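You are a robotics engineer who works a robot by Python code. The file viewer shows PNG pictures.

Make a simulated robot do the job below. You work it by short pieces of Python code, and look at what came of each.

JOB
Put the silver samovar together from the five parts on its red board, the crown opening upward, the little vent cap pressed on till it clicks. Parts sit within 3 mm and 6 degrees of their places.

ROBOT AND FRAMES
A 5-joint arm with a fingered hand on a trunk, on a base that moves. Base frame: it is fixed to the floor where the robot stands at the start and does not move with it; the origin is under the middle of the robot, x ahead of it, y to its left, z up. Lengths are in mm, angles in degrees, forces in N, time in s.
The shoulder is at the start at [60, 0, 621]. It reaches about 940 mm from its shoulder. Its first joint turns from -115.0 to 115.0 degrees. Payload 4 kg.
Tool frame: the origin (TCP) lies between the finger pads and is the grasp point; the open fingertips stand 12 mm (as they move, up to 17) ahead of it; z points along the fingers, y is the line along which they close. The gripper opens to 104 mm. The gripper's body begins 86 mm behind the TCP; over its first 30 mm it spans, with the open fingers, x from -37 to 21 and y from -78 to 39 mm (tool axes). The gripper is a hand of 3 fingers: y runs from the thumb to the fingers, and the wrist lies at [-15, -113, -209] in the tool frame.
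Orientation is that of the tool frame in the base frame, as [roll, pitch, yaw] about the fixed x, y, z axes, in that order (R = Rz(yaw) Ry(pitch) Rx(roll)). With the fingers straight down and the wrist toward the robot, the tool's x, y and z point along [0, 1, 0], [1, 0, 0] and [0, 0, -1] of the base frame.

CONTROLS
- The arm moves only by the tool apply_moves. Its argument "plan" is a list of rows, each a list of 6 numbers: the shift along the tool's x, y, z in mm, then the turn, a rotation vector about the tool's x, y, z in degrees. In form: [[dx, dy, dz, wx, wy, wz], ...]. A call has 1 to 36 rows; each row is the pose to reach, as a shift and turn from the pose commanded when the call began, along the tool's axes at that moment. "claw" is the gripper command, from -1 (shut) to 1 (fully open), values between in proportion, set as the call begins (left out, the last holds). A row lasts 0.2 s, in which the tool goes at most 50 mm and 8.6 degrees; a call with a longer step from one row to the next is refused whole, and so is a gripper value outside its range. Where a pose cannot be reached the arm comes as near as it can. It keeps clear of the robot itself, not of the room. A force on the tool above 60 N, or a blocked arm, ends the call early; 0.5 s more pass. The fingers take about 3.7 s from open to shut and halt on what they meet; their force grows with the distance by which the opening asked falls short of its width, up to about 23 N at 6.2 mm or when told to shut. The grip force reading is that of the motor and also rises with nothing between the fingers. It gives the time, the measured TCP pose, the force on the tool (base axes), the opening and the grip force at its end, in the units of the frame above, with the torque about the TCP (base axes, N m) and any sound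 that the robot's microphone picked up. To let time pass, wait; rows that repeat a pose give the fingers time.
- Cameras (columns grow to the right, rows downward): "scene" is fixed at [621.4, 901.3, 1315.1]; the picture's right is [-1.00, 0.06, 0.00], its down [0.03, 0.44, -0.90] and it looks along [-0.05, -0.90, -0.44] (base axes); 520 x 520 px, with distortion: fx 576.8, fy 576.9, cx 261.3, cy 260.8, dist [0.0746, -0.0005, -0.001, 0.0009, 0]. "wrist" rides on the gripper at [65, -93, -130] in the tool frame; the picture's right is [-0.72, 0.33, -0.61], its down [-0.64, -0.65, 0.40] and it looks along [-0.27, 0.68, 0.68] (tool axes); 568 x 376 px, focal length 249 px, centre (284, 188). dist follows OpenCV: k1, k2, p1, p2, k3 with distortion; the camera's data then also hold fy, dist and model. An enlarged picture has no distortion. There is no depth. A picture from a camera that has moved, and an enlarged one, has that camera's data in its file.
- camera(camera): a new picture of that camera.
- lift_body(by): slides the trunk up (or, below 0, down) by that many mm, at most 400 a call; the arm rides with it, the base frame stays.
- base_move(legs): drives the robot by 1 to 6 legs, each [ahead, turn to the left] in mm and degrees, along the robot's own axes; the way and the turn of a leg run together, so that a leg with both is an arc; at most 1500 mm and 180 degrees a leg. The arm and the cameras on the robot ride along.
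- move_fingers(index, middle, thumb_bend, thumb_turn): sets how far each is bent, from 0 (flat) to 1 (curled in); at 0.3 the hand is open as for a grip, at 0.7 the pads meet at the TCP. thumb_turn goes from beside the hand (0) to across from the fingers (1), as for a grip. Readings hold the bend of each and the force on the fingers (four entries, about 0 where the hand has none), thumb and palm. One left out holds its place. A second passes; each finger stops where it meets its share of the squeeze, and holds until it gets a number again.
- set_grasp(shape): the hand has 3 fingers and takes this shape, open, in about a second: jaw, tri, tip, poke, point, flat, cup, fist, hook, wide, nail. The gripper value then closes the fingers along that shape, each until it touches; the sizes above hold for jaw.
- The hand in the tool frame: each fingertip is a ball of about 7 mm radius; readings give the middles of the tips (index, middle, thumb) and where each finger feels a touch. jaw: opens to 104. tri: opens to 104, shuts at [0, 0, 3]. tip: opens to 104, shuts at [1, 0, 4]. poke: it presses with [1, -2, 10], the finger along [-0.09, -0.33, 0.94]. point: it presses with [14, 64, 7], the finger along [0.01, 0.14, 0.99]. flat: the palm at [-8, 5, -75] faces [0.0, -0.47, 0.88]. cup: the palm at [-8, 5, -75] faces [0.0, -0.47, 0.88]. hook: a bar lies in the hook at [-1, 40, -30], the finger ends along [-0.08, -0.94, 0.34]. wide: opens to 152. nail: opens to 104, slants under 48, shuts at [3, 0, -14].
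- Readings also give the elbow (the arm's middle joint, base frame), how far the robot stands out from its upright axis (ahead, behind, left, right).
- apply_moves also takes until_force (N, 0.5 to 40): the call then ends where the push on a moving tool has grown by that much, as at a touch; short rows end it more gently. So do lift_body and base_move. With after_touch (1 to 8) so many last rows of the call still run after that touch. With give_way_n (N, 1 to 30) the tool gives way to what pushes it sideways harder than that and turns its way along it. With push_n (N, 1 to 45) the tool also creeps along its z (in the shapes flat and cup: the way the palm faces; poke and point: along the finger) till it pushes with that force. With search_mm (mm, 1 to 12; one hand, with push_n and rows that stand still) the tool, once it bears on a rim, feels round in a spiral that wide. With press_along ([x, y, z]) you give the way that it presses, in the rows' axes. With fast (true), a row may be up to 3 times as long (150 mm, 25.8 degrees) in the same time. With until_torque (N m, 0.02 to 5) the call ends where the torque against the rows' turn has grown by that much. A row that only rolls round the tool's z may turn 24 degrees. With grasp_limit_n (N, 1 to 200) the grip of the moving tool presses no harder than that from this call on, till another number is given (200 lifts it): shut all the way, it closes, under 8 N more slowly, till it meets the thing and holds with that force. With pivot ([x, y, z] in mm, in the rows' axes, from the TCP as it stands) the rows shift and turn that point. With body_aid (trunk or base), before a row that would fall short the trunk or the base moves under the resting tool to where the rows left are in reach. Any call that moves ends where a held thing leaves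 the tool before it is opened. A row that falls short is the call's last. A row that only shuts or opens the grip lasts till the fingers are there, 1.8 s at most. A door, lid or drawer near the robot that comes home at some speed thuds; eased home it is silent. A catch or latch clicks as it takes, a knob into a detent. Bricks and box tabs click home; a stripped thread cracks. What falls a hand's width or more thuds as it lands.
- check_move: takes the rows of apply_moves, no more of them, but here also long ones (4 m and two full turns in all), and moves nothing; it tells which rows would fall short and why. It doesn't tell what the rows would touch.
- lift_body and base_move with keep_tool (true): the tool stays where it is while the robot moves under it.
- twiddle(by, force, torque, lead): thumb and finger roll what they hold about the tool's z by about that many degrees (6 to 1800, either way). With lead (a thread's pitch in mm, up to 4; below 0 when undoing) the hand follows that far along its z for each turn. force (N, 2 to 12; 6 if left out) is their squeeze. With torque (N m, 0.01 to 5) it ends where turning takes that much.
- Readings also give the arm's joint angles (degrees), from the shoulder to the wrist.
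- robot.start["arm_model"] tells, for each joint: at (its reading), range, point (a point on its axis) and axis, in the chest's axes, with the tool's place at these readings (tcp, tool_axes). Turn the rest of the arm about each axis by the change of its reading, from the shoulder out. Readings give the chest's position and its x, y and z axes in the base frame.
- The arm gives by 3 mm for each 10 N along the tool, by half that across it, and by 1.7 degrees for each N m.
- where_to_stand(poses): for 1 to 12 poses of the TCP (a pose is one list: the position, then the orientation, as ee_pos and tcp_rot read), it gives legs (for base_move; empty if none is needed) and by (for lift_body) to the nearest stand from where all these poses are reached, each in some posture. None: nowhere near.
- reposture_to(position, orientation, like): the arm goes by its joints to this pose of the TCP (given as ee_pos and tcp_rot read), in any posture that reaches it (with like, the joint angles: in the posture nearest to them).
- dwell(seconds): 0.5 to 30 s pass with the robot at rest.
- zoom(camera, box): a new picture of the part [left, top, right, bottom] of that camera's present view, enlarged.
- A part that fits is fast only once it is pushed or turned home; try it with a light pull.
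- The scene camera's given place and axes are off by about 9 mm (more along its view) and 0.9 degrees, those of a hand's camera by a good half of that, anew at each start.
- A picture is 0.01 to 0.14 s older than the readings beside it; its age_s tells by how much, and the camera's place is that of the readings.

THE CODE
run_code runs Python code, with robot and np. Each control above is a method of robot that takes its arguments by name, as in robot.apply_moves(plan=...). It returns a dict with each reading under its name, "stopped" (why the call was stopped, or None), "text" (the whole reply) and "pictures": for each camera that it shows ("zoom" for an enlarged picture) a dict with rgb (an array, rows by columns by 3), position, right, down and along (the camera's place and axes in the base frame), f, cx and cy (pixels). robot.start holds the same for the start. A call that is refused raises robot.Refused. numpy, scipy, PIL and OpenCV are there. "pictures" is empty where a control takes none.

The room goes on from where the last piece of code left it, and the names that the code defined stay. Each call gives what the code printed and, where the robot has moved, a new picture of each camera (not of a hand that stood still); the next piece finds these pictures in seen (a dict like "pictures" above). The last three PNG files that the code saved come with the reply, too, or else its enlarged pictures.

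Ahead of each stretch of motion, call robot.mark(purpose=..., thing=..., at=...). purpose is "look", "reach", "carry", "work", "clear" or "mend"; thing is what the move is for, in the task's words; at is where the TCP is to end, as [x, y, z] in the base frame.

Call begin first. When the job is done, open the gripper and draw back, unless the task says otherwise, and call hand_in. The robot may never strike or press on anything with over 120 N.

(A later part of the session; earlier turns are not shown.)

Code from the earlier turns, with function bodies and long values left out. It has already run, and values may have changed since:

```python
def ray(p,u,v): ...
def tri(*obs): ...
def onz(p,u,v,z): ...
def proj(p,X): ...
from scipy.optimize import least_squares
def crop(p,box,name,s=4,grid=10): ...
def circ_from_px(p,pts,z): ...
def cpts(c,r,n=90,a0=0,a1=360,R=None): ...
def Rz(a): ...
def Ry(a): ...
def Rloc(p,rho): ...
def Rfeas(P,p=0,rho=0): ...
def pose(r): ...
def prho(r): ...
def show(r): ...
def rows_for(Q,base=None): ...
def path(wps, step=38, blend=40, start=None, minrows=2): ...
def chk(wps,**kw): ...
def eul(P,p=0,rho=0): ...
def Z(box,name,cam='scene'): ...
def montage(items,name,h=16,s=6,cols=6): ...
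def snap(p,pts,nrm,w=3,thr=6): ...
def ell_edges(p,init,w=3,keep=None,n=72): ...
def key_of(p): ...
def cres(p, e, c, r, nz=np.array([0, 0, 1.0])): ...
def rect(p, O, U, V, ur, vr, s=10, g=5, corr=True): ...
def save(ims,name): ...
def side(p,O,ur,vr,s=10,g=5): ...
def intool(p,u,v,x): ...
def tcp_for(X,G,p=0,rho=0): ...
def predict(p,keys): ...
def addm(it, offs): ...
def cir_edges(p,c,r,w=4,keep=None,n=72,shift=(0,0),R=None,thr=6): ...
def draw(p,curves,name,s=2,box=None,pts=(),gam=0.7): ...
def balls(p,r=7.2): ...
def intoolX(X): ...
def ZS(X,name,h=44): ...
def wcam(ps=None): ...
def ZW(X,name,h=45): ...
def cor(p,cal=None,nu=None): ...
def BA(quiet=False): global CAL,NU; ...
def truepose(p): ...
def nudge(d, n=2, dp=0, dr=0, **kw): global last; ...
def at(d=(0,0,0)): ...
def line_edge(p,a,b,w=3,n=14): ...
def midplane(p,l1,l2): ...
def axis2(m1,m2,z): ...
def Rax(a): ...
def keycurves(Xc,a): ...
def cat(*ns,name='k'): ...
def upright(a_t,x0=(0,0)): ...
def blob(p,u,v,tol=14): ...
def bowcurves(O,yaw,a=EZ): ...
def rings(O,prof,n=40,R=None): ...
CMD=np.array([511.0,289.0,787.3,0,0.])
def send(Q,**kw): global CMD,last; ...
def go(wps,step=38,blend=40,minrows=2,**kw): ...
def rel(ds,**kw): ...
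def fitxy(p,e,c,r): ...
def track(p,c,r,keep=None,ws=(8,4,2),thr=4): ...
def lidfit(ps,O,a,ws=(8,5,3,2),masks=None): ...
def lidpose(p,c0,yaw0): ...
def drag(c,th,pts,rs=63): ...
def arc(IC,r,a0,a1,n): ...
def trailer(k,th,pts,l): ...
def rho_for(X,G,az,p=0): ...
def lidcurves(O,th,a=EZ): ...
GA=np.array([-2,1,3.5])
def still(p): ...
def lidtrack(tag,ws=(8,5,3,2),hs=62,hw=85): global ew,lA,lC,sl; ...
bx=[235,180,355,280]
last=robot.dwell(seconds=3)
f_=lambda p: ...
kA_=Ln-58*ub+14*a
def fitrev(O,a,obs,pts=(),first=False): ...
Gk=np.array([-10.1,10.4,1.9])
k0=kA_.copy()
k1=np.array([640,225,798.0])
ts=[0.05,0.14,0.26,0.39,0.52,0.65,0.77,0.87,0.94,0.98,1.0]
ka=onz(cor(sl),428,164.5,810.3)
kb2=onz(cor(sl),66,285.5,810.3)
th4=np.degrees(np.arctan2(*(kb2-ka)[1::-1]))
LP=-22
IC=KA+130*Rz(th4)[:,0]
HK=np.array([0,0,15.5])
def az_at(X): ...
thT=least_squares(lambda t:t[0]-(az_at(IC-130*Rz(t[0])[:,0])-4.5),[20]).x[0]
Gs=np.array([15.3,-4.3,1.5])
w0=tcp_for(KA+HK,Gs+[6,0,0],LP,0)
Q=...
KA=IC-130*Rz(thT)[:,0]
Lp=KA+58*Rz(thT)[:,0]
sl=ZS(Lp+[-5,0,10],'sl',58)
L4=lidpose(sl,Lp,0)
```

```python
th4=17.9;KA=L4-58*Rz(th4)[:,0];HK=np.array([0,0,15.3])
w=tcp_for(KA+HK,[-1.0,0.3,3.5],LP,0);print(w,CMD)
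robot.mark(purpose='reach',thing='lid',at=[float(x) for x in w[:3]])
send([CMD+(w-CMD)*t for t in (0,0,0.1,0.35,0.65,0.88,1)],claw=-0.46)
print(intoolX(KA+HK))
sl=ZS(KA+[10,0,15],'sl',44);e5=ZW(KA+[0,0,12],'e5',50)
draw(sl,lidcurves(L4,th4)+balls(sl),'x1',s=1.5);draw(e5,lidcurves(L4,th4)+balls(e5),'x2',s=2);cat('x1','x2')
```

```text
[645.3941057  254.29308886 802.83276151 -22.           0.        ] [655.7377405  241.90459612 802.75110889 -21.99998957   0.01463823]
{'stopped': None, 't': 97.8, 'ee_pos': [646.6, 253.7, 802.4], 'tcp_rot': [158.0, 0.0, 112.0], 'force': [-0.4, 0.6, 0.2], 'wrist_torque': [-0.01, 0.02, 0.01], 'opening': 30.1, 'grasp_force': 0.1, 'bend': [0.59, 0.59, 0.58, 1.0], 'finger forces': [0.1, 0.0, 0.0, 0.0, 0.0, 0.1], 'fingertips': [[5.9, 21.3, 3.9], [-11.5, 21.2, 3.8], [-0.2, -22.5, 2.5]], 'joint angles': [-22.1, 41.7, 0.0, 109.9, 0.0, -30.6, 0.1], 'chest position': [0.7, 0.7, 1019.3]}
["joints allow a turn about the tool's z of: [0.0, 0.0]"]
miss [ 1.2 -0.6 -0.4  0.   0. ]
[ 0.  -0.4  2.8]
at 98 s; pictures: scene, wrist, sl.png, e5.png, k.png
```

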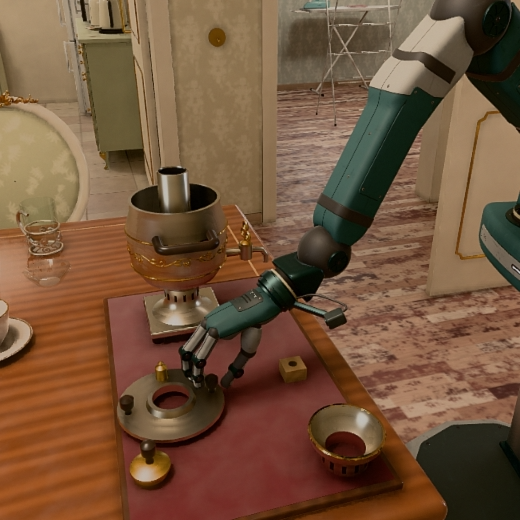

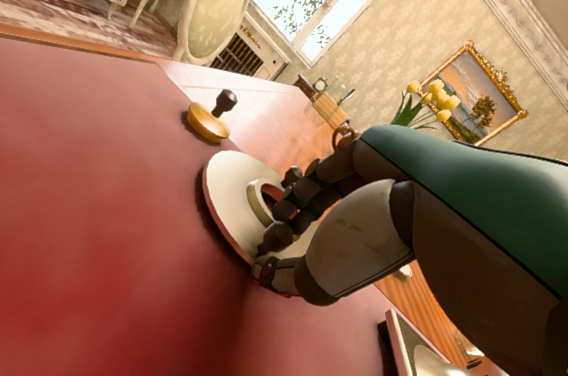

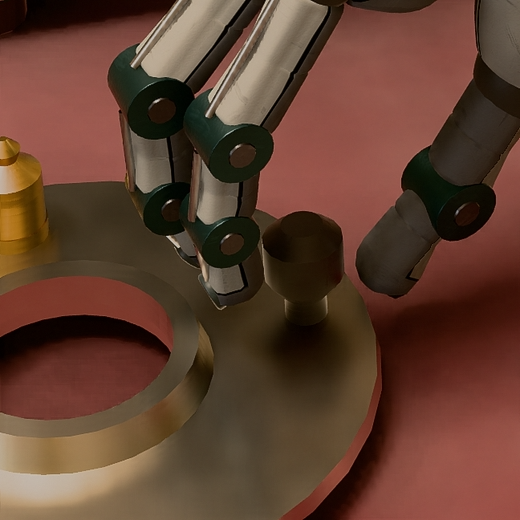

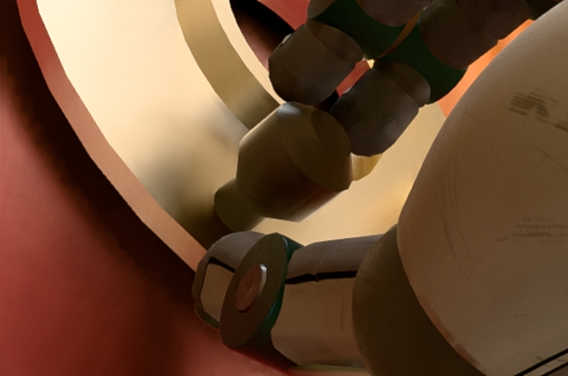

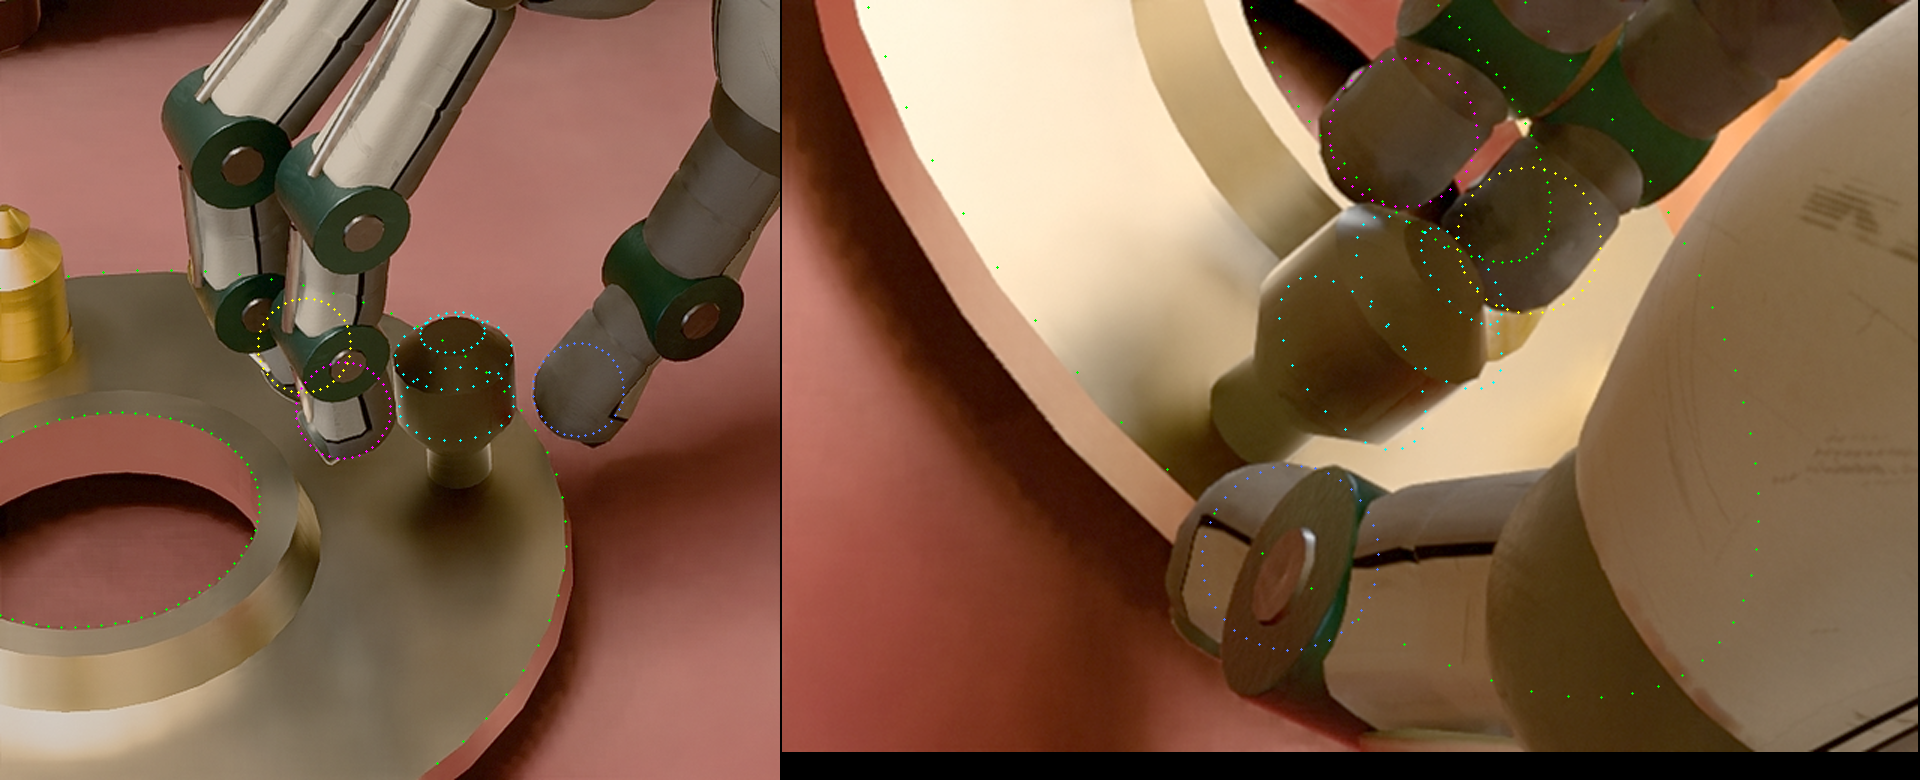

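```python
d=pose(last)[1]@[1.8,0,0]
robot.mark(purpose='reach',thing='lid',at=at(d))
rel([d])
print(intoolX(KA+HK))
last=robot.move_fingers(index=0.68,middle=0.69,thumb_bend=0.68);show(last)
g0=Z(bx,'g0','wrist')
sl=ZS(L4+[-5,0,10],'sl',58)
draw(sl,lidcurves(L4,th4),'x1',s=1.5);draw(g0,lidcurves(L4,th4),'x2',s=2);cat('x1','x2')
P,R=pose(last);print((P+np.array(last['fingertips'])@R.T-KA).round(1))
```

```text
{'stopped': None, 't': 98.3, 'ee_pos': [647.2, 255.6, 802.9], 'tcp_rot': [158.0, -0.1, 112.2], 'force': [0.5, -0.3, 0.0], 'wrist_torque': [0.02, -0.03, -0.01], 'opening': 30.1, 'grasp_force': 0.1, 'bend': [0.59, 0.59, 0.58, 1.0], 'finger forces': [0.0, 0.0, 0.1, 0.0, 0.0, 0.0], 'fingertips': [[5.9, 21.3, 3.9], [-11.5, 21.2, 3.8], [-0.2, -22.5, 2.5]], 'joint angles': [-22.2, 41.6, 0.0, 109.8, 0.0, -30.4, 0.1], 'chest position': [0.7, 0.7, 1019.3]}
["joints allow a turn about the tool's z of: [0.0, 0.0]"]
miss [ 2.1 -0.2  0.2 -0.   0.1]
[-1.5 -1.7  2.7]
{'stopped': None, 't': 99.6, 'ee_pos': [647.2, 255.6, 802.4], 'tcp_rot': [158.0, -0.1, 112.2], 'force': [-1.3, -0.6, -0.1], 'wrist_torque': [-0.02, -0.01, 0.0], 'opening': 14.1, 'grasp_force': 7.0, 'bend': [0.59, 0.65, 0.69, 1.0], 'finger forces': [3.7, 4.5, 0.0, 0.0, 6.8, 0.1], 'fingertips': [[6.5, 18.3, 5.1], [-10.9, 12.2, 6.0], [0.3, -10.7, 2.2]], 'joint angles': [-22.2, 41.6, 0.0, 109.8, 0.0, -30.4, 0.1], 'chest position': [0.8, 0.7, 1019.3]}
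['mean force: [-0.23, -0.15, 0.01]', 'touch: [[5.4, 14.4, 2.9], [-7.3, 10.6, 4.9], [2.1, -4.7, 2.2]]']
[[15.  14.8 20.1]
 [16.6 -3.3 17. ]
 [-8.6 -1.5 12. ]]
at 100 s; pictures: scene, wrist, g0.png, sl.png, k.png
```

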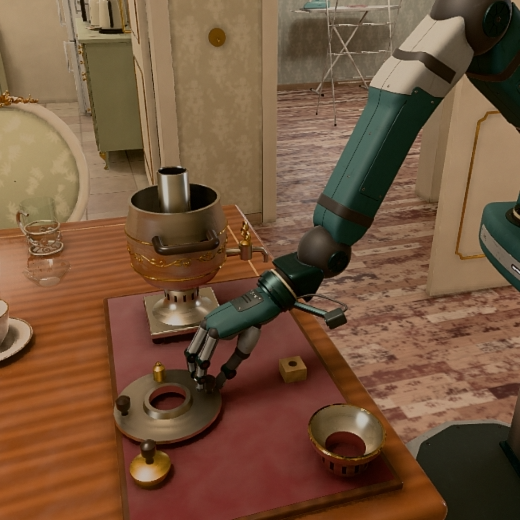

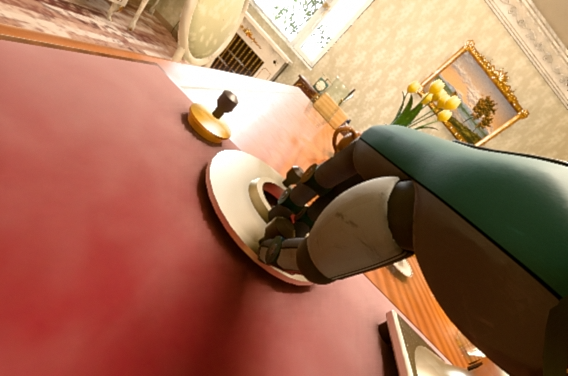

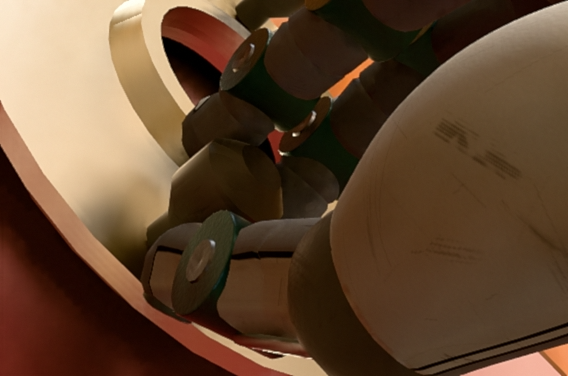

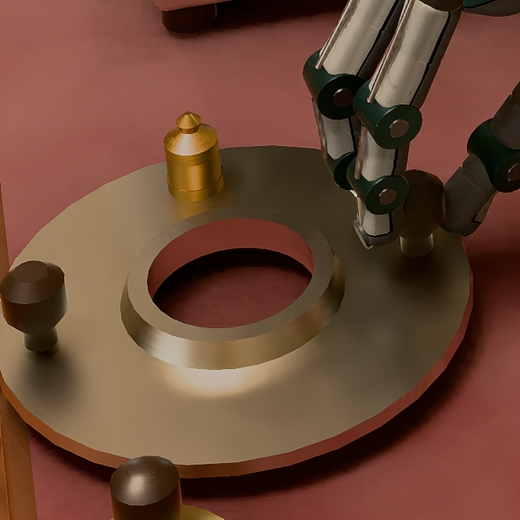

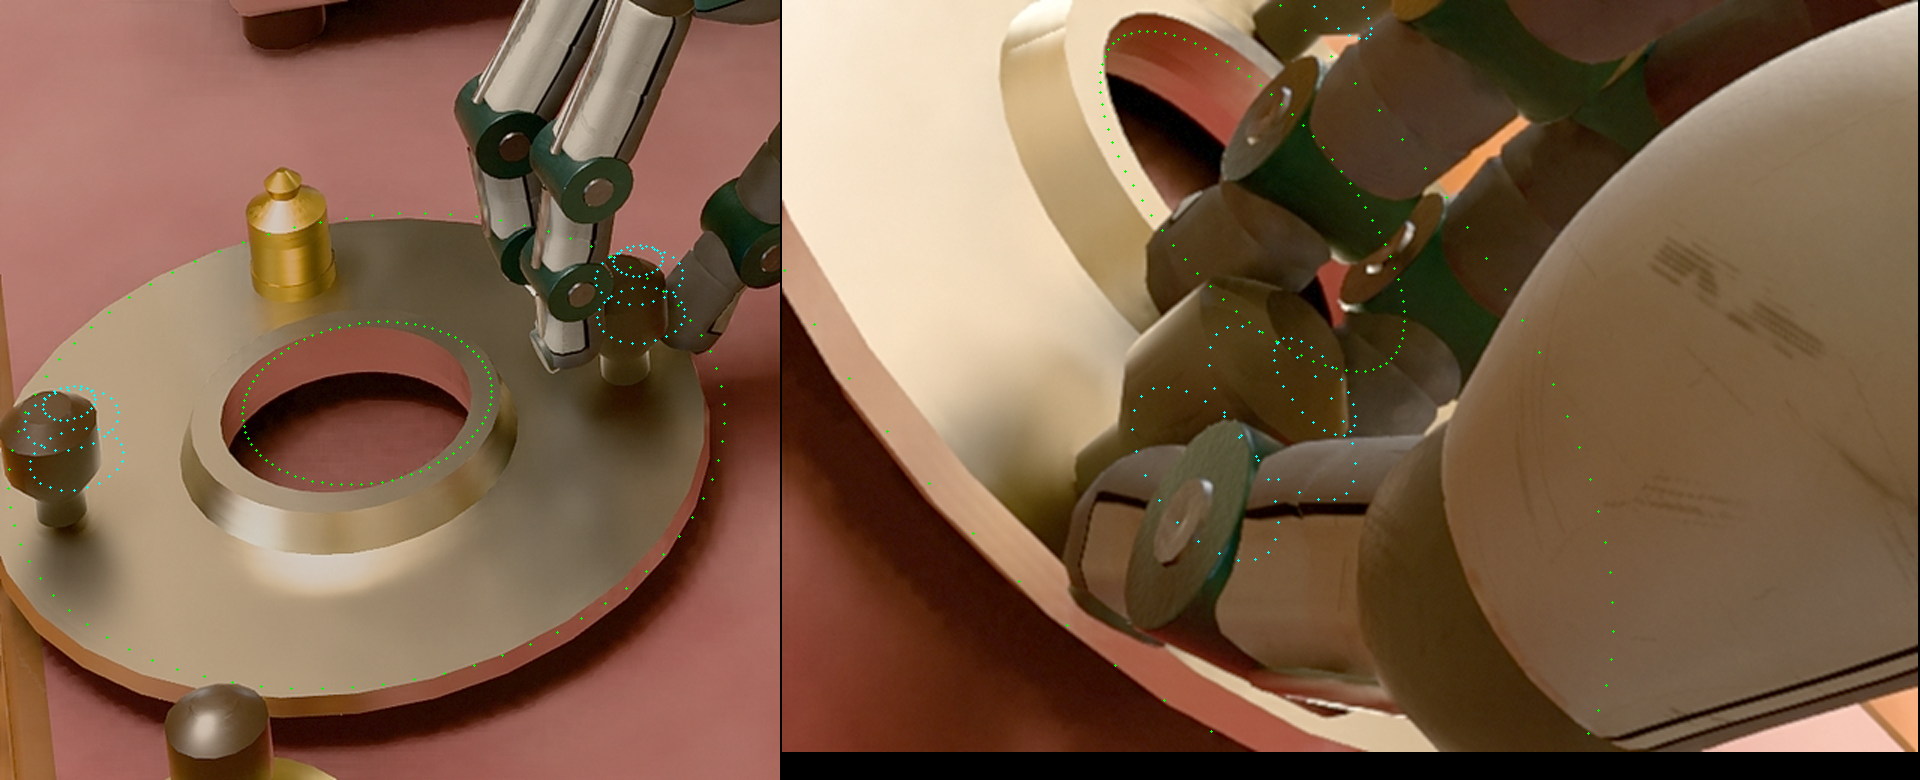

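```python
rel([[0,0,0]],grasp_limit_n=18)
last=robot.move_fingers(index=0.69,middle=0.675,thumb_bend=0.68);show(last)
g0=Z(bx,'g0','wrist')
P,R=pose(last);print((P+np.array(last['fingertips'])@R.T-KA).round(1))
```

```text
{'stopped': None, 't': 100.3, 'ee_pos': [646.6, 255.7, 801.0], 'tcp_rot': [158.0, -0.1, 112.0], 'force': [0.6, 0.3, 0.0], 'wrist_torque': [-0.02, 0.05, 0.0], 'opening': 14.7, 'grasp_force': 4.0, 'bend': [0.61, 0.67, 0.67, 1.0], 'finger forces': [2.9, 2.9, 0.0, 0.1, 3.3, 0.0], 'fingertips': [[5.5, 16.1, 5.9], [-10.9, 9.6, 5.3], [-3.1, -12.1, 3.1]], 'joint angles': [-22.2, 41.7, 0.0, 109.7, 0.0, -30.4, 0.1], 'chest position': [0.9, 0.7, 1019.3]}
['mean force: [0.1, -0.16, 0.21]', 'touch: [[4.7, 11.6, 2.1], [-5.9, 7.8, 5.0], [-0.6, -6.2, 3.3]]', "joints allow a turn about the tool's z of: [0.0, 0.0]"]
miss [ 0.9 -0.  -1.8  0.   0.2]
{'stopped': None, 't': 101.3, 'ee_pos': [646.7, 255.5, 801.0], 'tcp_rot': [158.1, -0.1, 112.1], 'force': [0.5, 0.1, -0.6], 'wrist_torque': [-0.05, 0.03, -0.01], 'opening': 13.7, 'grasp_force': 6.8, 'bend': [0.62, 0.67, 0.68, 1.0], 'finger forces': [6.2, 0.2, 0.1, 0.1, 6.9, 0.1], 'fingertips': [[7.0, 15.6, 6.4], [-11.3, 11.9, 3.6], [-1.9, -12.1, 3.0]], 'joint angles': [-22.1, 41.6, 0.0, 109.7, 0.0, -30.3, 0.1], 'chest position': [0.9, 0.7, 1019.3]}
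['mean force: [0.35, 0.1, -0.04]', 'touch: [[6.6, 11.5, 4.0], -, [0.0, -6.1, 4.2]]']
[[12.4 14.4 16.5]
 [15.2 -4.3 17.7]
 [-9.2 -4.   9.3]]
at 101 s; pictures: scene, wrist, g0.png
```

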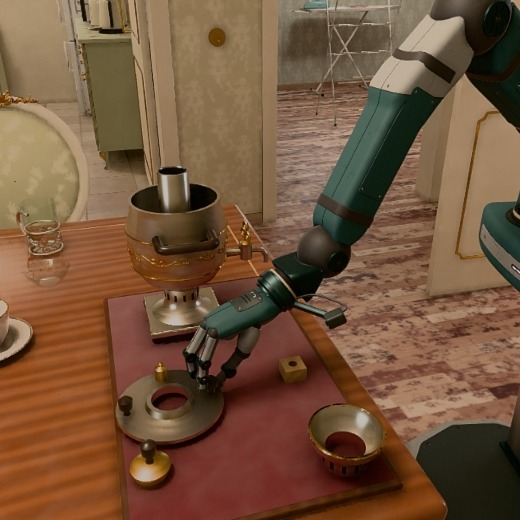

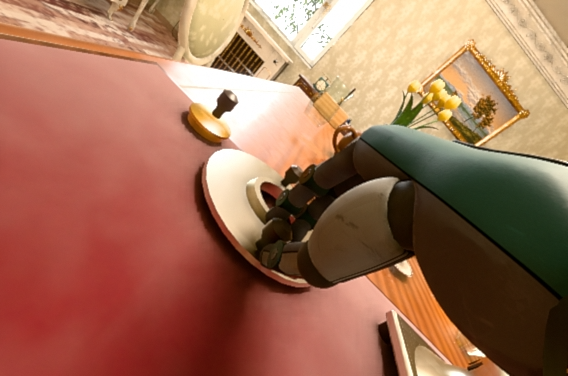

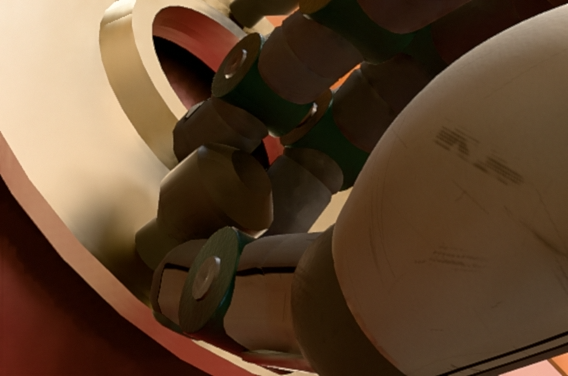

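```python
robot.mark(purpose='mend',thing='lid',at=at())
last=robot.move_fingers(index=0.56,middle=0.56,thumb_bend=0.605);show(last)
sl=ZS(L4+[-5,0,10],'sl',58);L4=lidpose(sl,L4+[2,2,0],0)
draw(sl,lidcurves(L4,16.5)+balls(sl),'k',s=2)
```

```text
{'stopped': None, 't': 102.1, 'ee_pos': [645.7, 255.8, 801.6], 'tcp_rot': [158.1, -0.1, 112.1], 'force': [0.9, -0.3, 0.0], 'wrist_torque': [-0.02, 0.01, 0.01], 'opening': 32.4, 'grasp_force': 0.0, 'bend': [0.56, 0.56, 0.6, 1.0], 'finger forces': [0.1, 0.0, 0.0, 0.0, 0.1, 0.0], 'fingertips': [[6.1, 24.9, 5.4], [-10.8, 25.6, 3.3], [-0.9, -22.2, 2.9]], 'joint angles': [-22.2, 41.6, 0.0, 109.9, 0.0, -30.4, 0.1], 'chest position': [0.7, 0.6, 1019.3]}
['mean force: [0.14, 0.17, 0.21]']
[702.67716029 274.56322097 784.4       ] [702.69741816 274.7160133  792.4       ]
at 102 s; pictures: scene, wrist, sl.png, k.png
```

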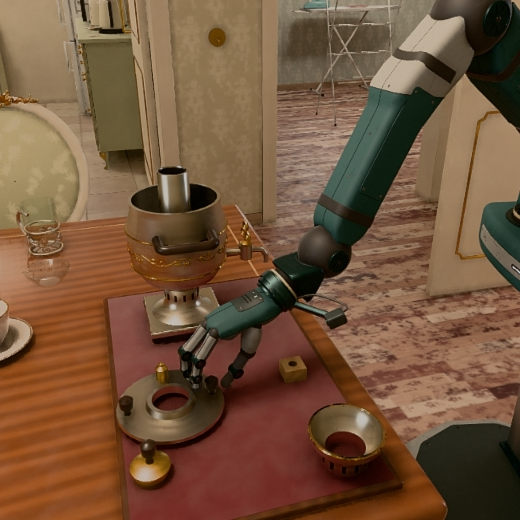

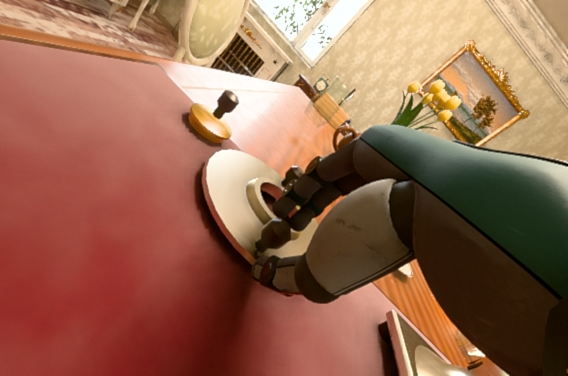

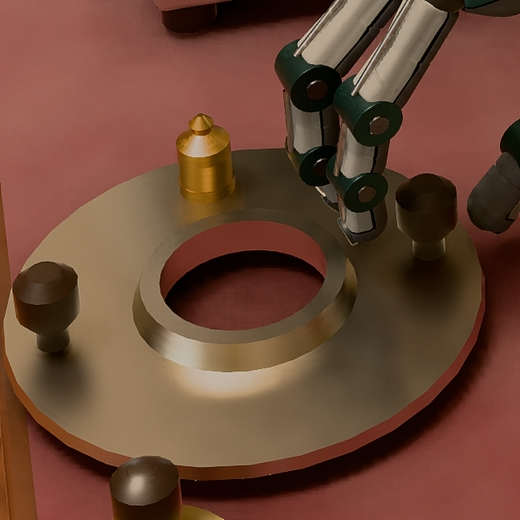

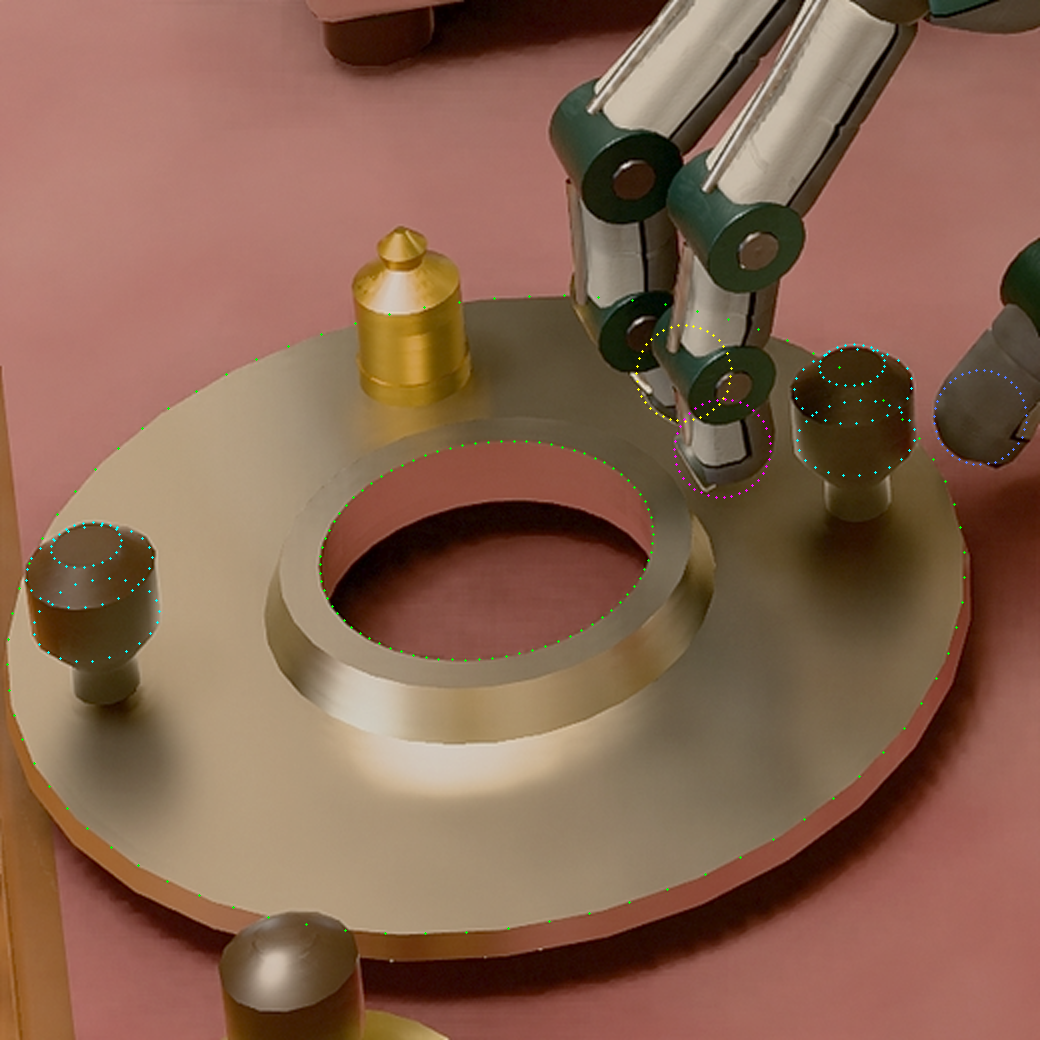

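```python
th4=16.5;KA=L4-58*Rz(th4)[:,0];LP=-33
ua=Rz(22.3)[:,0];GT=np.array([-2.4,-21,2.9])
Q=[tcp_for(np.r_[(KA-23.6*ua)[:2],z],GT,p,0) for z,p in [(790,-25),(788,-29),(786,-32),(784.5,-33),(783,-33),(782,-33),(781,-33),(780,-33)]]
print(robot.check_move(plan=rows_for(Q))['text'])
robot.mark(purpose='reach',thing='lid',at=[float(x) for x in Q[-2][:3]])
send(Q,until_force=2)
P,R=pose(last);T=P+np.array(last['fingertips'])@R.T-KA;print((T@Rz(22.3)).round(1))
sl=ZS(KA+[0,0,10],'sl',44);e5=ZW(KA+[0,0,8],'e5',55)
draw(sl,lidcurves(L4,th4)+balls(sl),'x1',s=1.5);draw(e5,lidcurves(L4,th4)+balls(e5),'x2',s=2);cat('x1','x2')
```

```text
every row is in reach
fingertips at the last pose, as now bent (base frame): [[658.0, 272.0, 804.0], [664.0, 256.0, 805.0], [623.0, 250.0, 780.0]]
{'stopped': None, 't': 104.0, 'ee_pos': [639.7, 256.9, 794.7], 'tcp_rot': [147.3, 0.3, 112.6], 'force': [-0.9, -0.2, 1.8], 'wrist_torque': [-0.06, 0.02, -0.02], 'opening': 31.1, 'grasp_force': 0.4, 'bend': [0.56, 0.56, 0.6, 1.0], 'finger forces': [0.2, 0.0, 0.0, 0.0, 1.5, 0.0], 'fingertips': [[6.7, 24.3, 3.4], [-10.8, 25.6, 3.3], [-2.1, -21.0, 2.8]], 'joint angles': [-22.5, 45.4, 0.0, 114.5, 0.0, -49.6, -0.3], 'chest position': [0.6, 0.6, 1019.3]}
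['touch: [-, -, [2.4, -24.4, 11.7]]', "joints allow a turn about the tool's z of: [0.0, 0.0]"]
miss [ 0.6 -0.8  0.8  0.3 -0.3]
[[ 14.9   8.4  20.5]
 [ 16.   -9.1  21.4]
 [-23.5  -0.7  -3.4]]
at 104 s; pictures: scene, wrist, sl.png, e5.png, k.png
```

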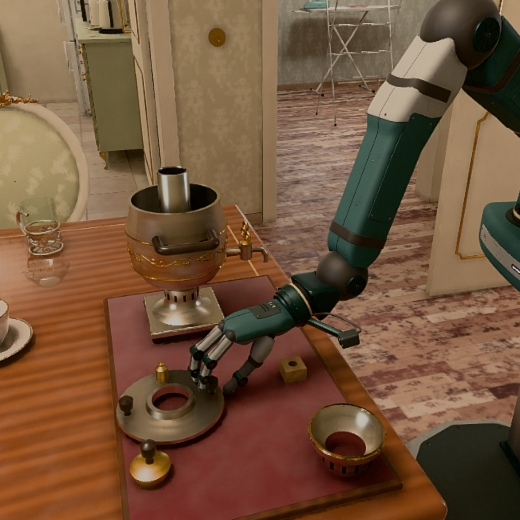

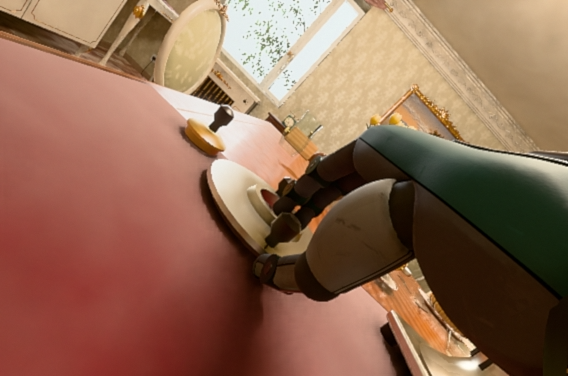

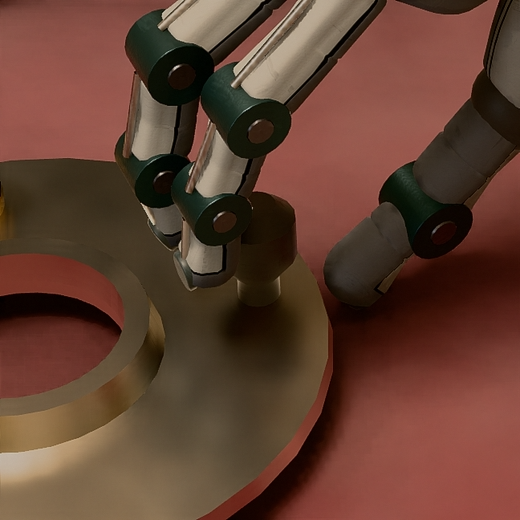

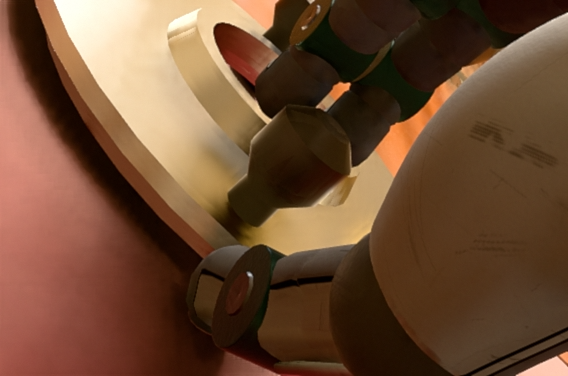

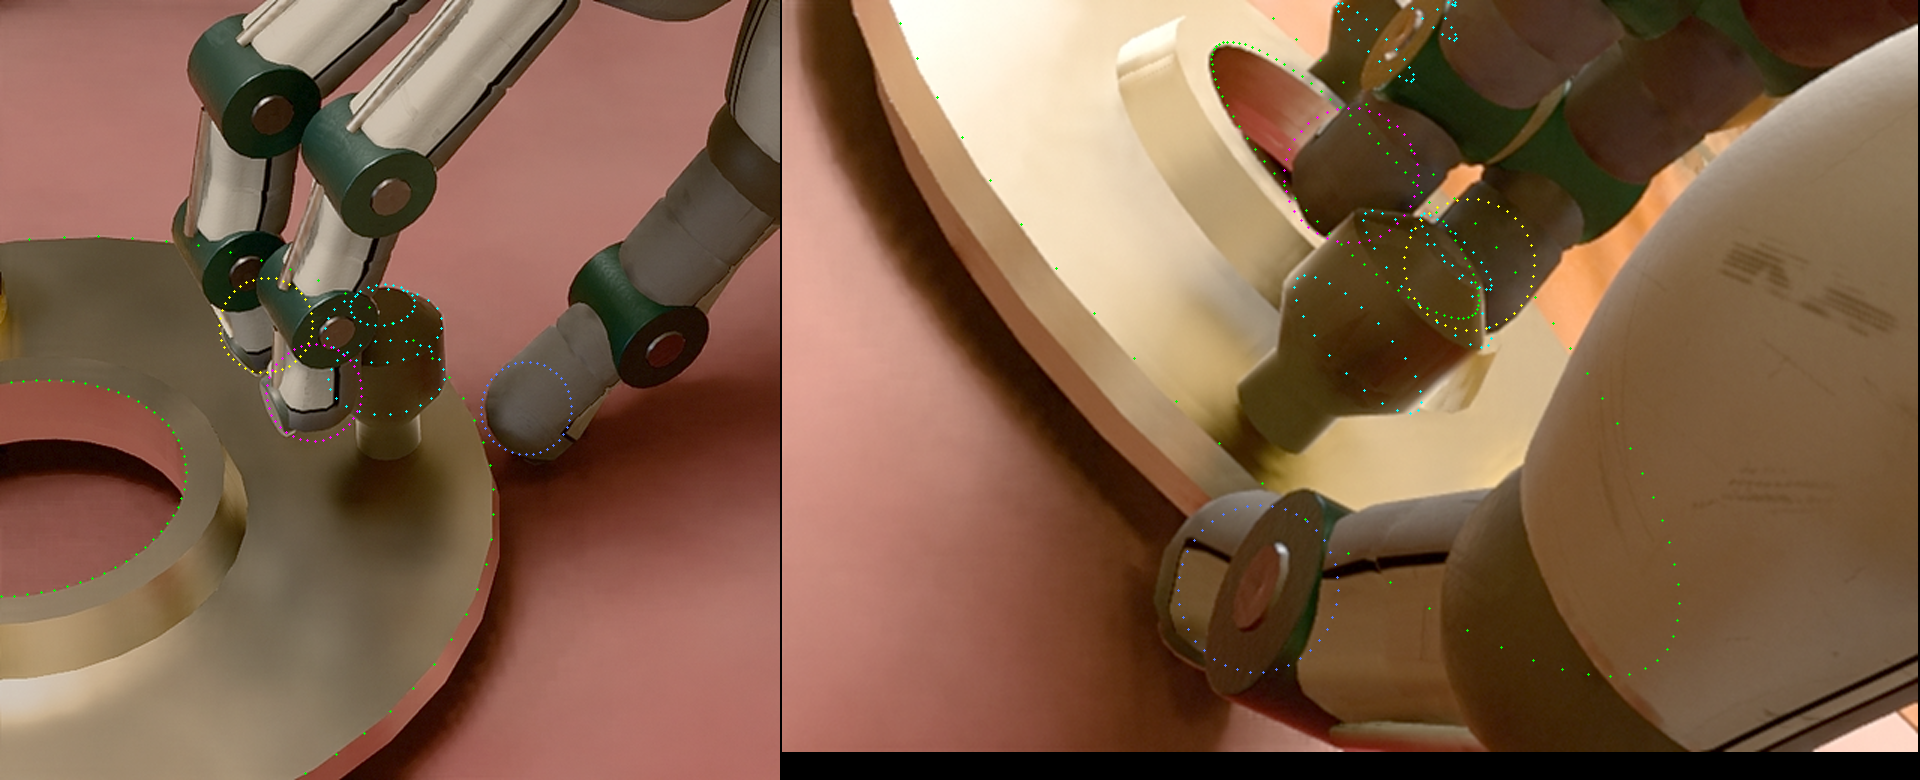

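```python
robot.mark(purpose='reach',thing='lid',at=at())
last=robot.move_fingers(index=0.635,middle=0.643);show(last)
def tipsrel(KA,az):
    P,R=pose(last);print(((P+np.array(last['fingertips'])@R.T-KA)@Rz(az)).round(1))
sl=ZS(L4+[-10,0,10],'sl',58);g0=Z(bx,'g0','wrist');L5=lidpose(sl,L4+[-2,-1,0],0);tipsrel(L5-58*Rz(th4)[:,0],22.3)
draw(sl,lidcurves(L5,th4),'x1',s=1.5);draw(g0,lidcurves(L5,th4),'x2',s=2);cat('x1','x2')
```

```text
{'stopped': None, 't': 105.3, 'ee_pos': [639.2, 256.2, 795.7], 'tcp_rot': [147.4, 0.3, 112.7], 'force': [-0.9, -2.2, 5.3], 'wrist_torque': [-0.08, 0.17, 0.03], 'opening': 22.4, 'grasp_force': 9.0, 'bend': [0.64, 0.66, 0.61, 1.0], 'finger forces': [2.9, 3.9, 0.0, 0.0, 11.3, 0.0], 'fingertips': [[5.9, 15.4, 3.3], [-12.0, 12.3, 2.9], [0.1, -21.7, 4.0]], 'joint angles': [-22.5, 45.2, 0.0, 114.5, 0.0, -49.3, -0.3], 'chest position': [0.4, 0.3, 1019.4]}
['mean force: [0.22, 0.11, 3.0]', 'touch: [[3.9, 11.4, 1.3], [-8.8, 9.1, 1.0], [1.1, -20.5, 8.5]]']
[698.62702264 272.12445461 784.4       ] [698.78146469 271.19731972 792.4       ]
[[ 11.6   8.9  16.8]
 [  8.9  -9.   15.5]
 [-19.2   2.8  -3.8]]
at 105 s; pictures: scene, wrist, sl.png, g0.png, k.png
```

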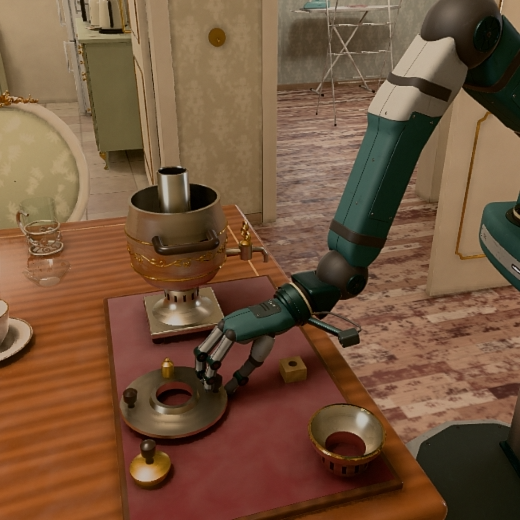

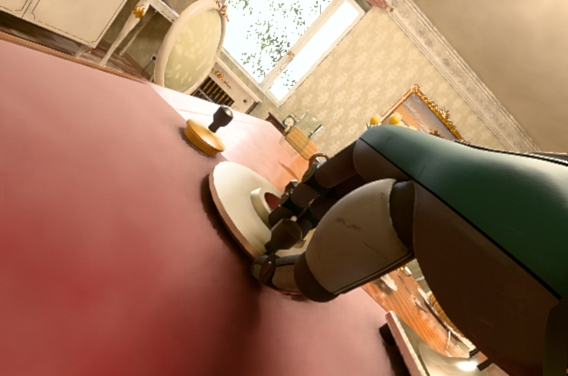

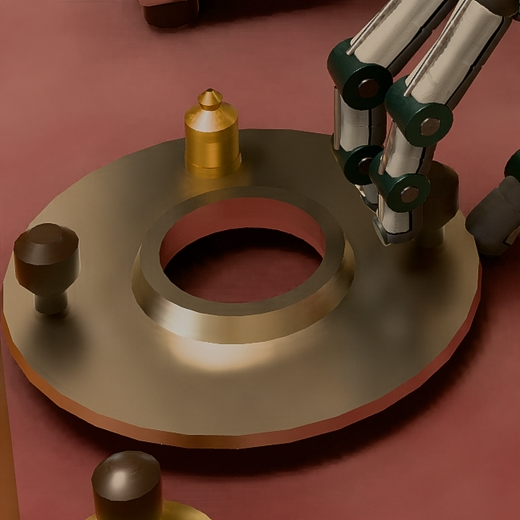

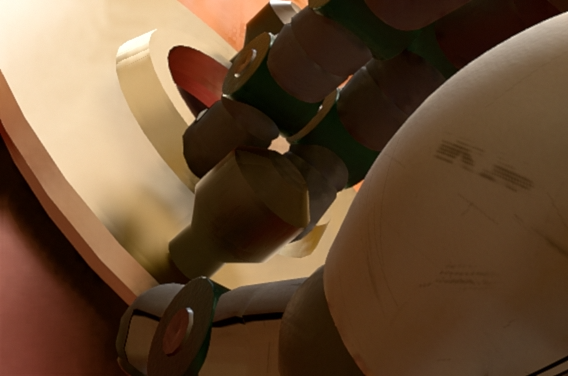

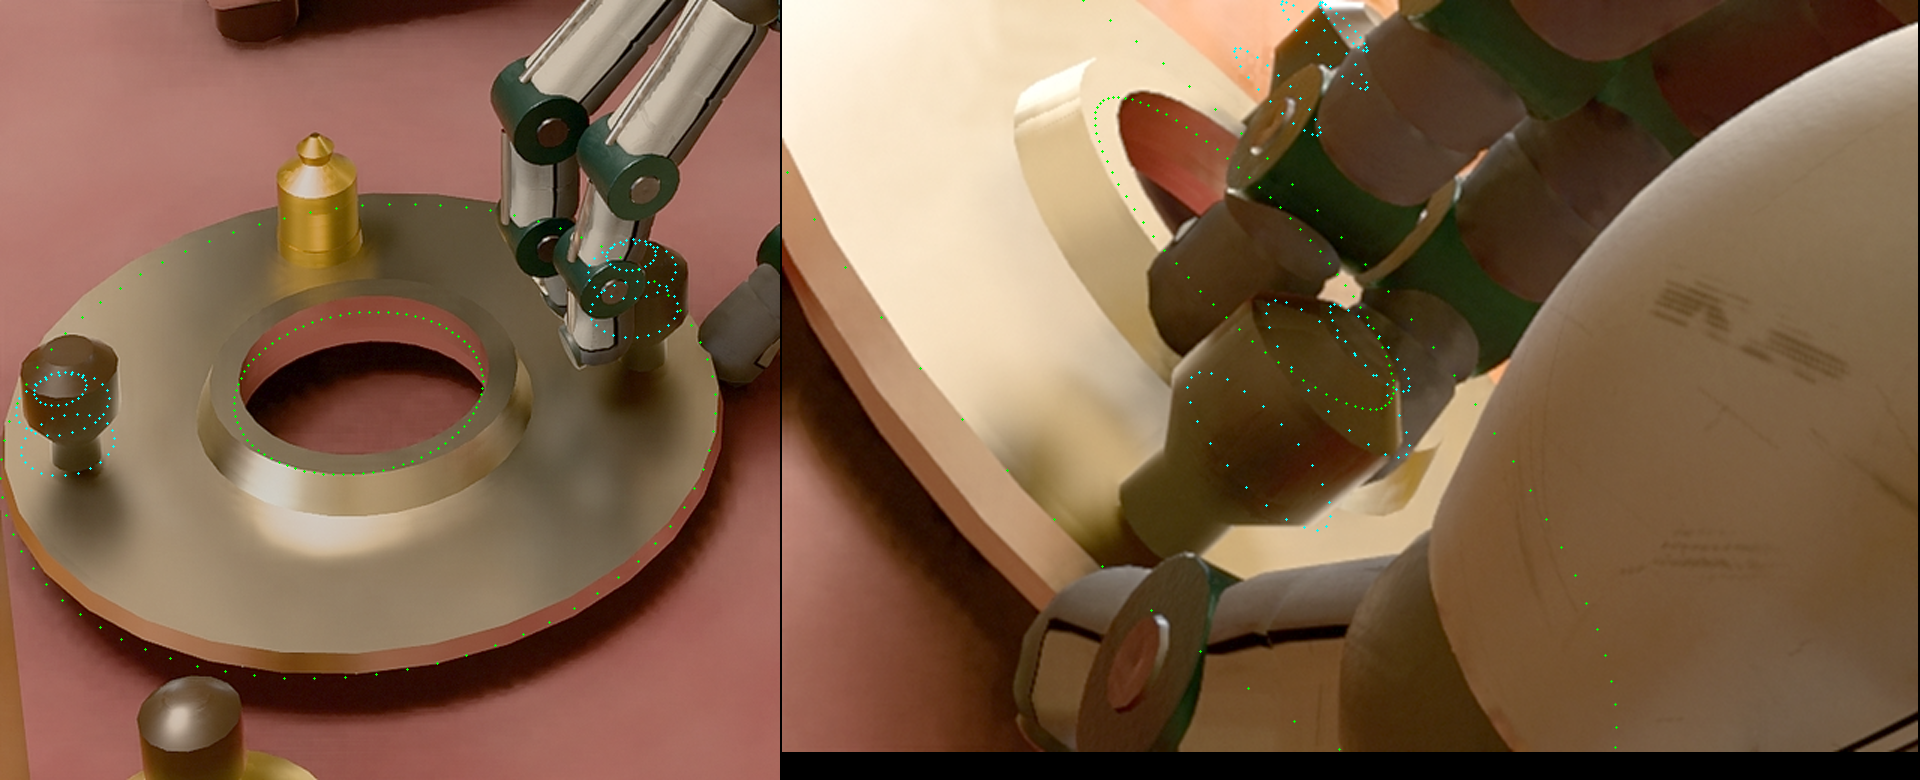

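```python
robot.mark(purpose='carry',thing='lid',at=at([0,0,14]))
P0,Rr=pose(last);a=np.array([-.05,-.015,1]);a/=np.linalg.norm(a)
lA=Rr.T@a;lC=Rr.T@(L5+[0,-1,3]-P0)
rel([[0,0,2],[0,0,6],[0,0,11,1],[0,0,15,2]])
Ln,a,nA,nC=lidtrack('1',ws=(14,10,6,3,2),hs=58)
def inlid():
    # fingertips in the lid's frame: radius, height
    T=np.array(last['fingertips'])-nC;h=T@nA;print('tips r',np.linalg.norm(T-np.outer(h,nA),axis=1).round(1),'h',h.round(1))
inlid();g0=Z(bx,'g0','wrist')
```

```text
{'stopped': 'stopped in row 4: the held thing left the tool; the commanded pose is now the measured one', 't': 106.8, 'ee_pos': [637.3, 257.4, 809.5], 'tcp_rot': [149.1, 0.1, 112.7], 'force': [-0.2, 0.1, -0.2], 'wrist_torque': [0.0, 0.03, 0.03], 'opening': 18.3, 'grasp_force': 0.1, 'bend': [0.67, 0.63, 0.59, 1.0], 'finger forces': [0.0, 0.0, 0.0, 0.1, 0.0, 0.0], 'fingertips': [[4.7, 11.0, 3.6], [-11.8, 15.7, 4.4], [0.3, -22.6, 3.2]], 'joint angles': [-22.6, 42.6, 0.0, 114.8, 0.0, -45.5, -0.1], 'chest position': [0.7, 0.6, 1019.3]}
["joints allow a turn about the tool's z of: [0.0, 0.0]", 'stopped in row 4: the held thing left the tool; the commanded pose is now the measured one']
miss [-2.  -0.   0.4  0.  -0. ]
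[697.36 271.78 801.23] [ 0.38 -2.97] 0.48 [14, 4, 17, 9]
in-hand change [ 0.14  1.69 -1.14] [-3.    0.38  0.31]
tips r [51.8 45.1 79.4] h [10.8 13.3 -5.5]
at 107 s; pictures: scene, wrist, ew1.png, k.png, g0.png
```

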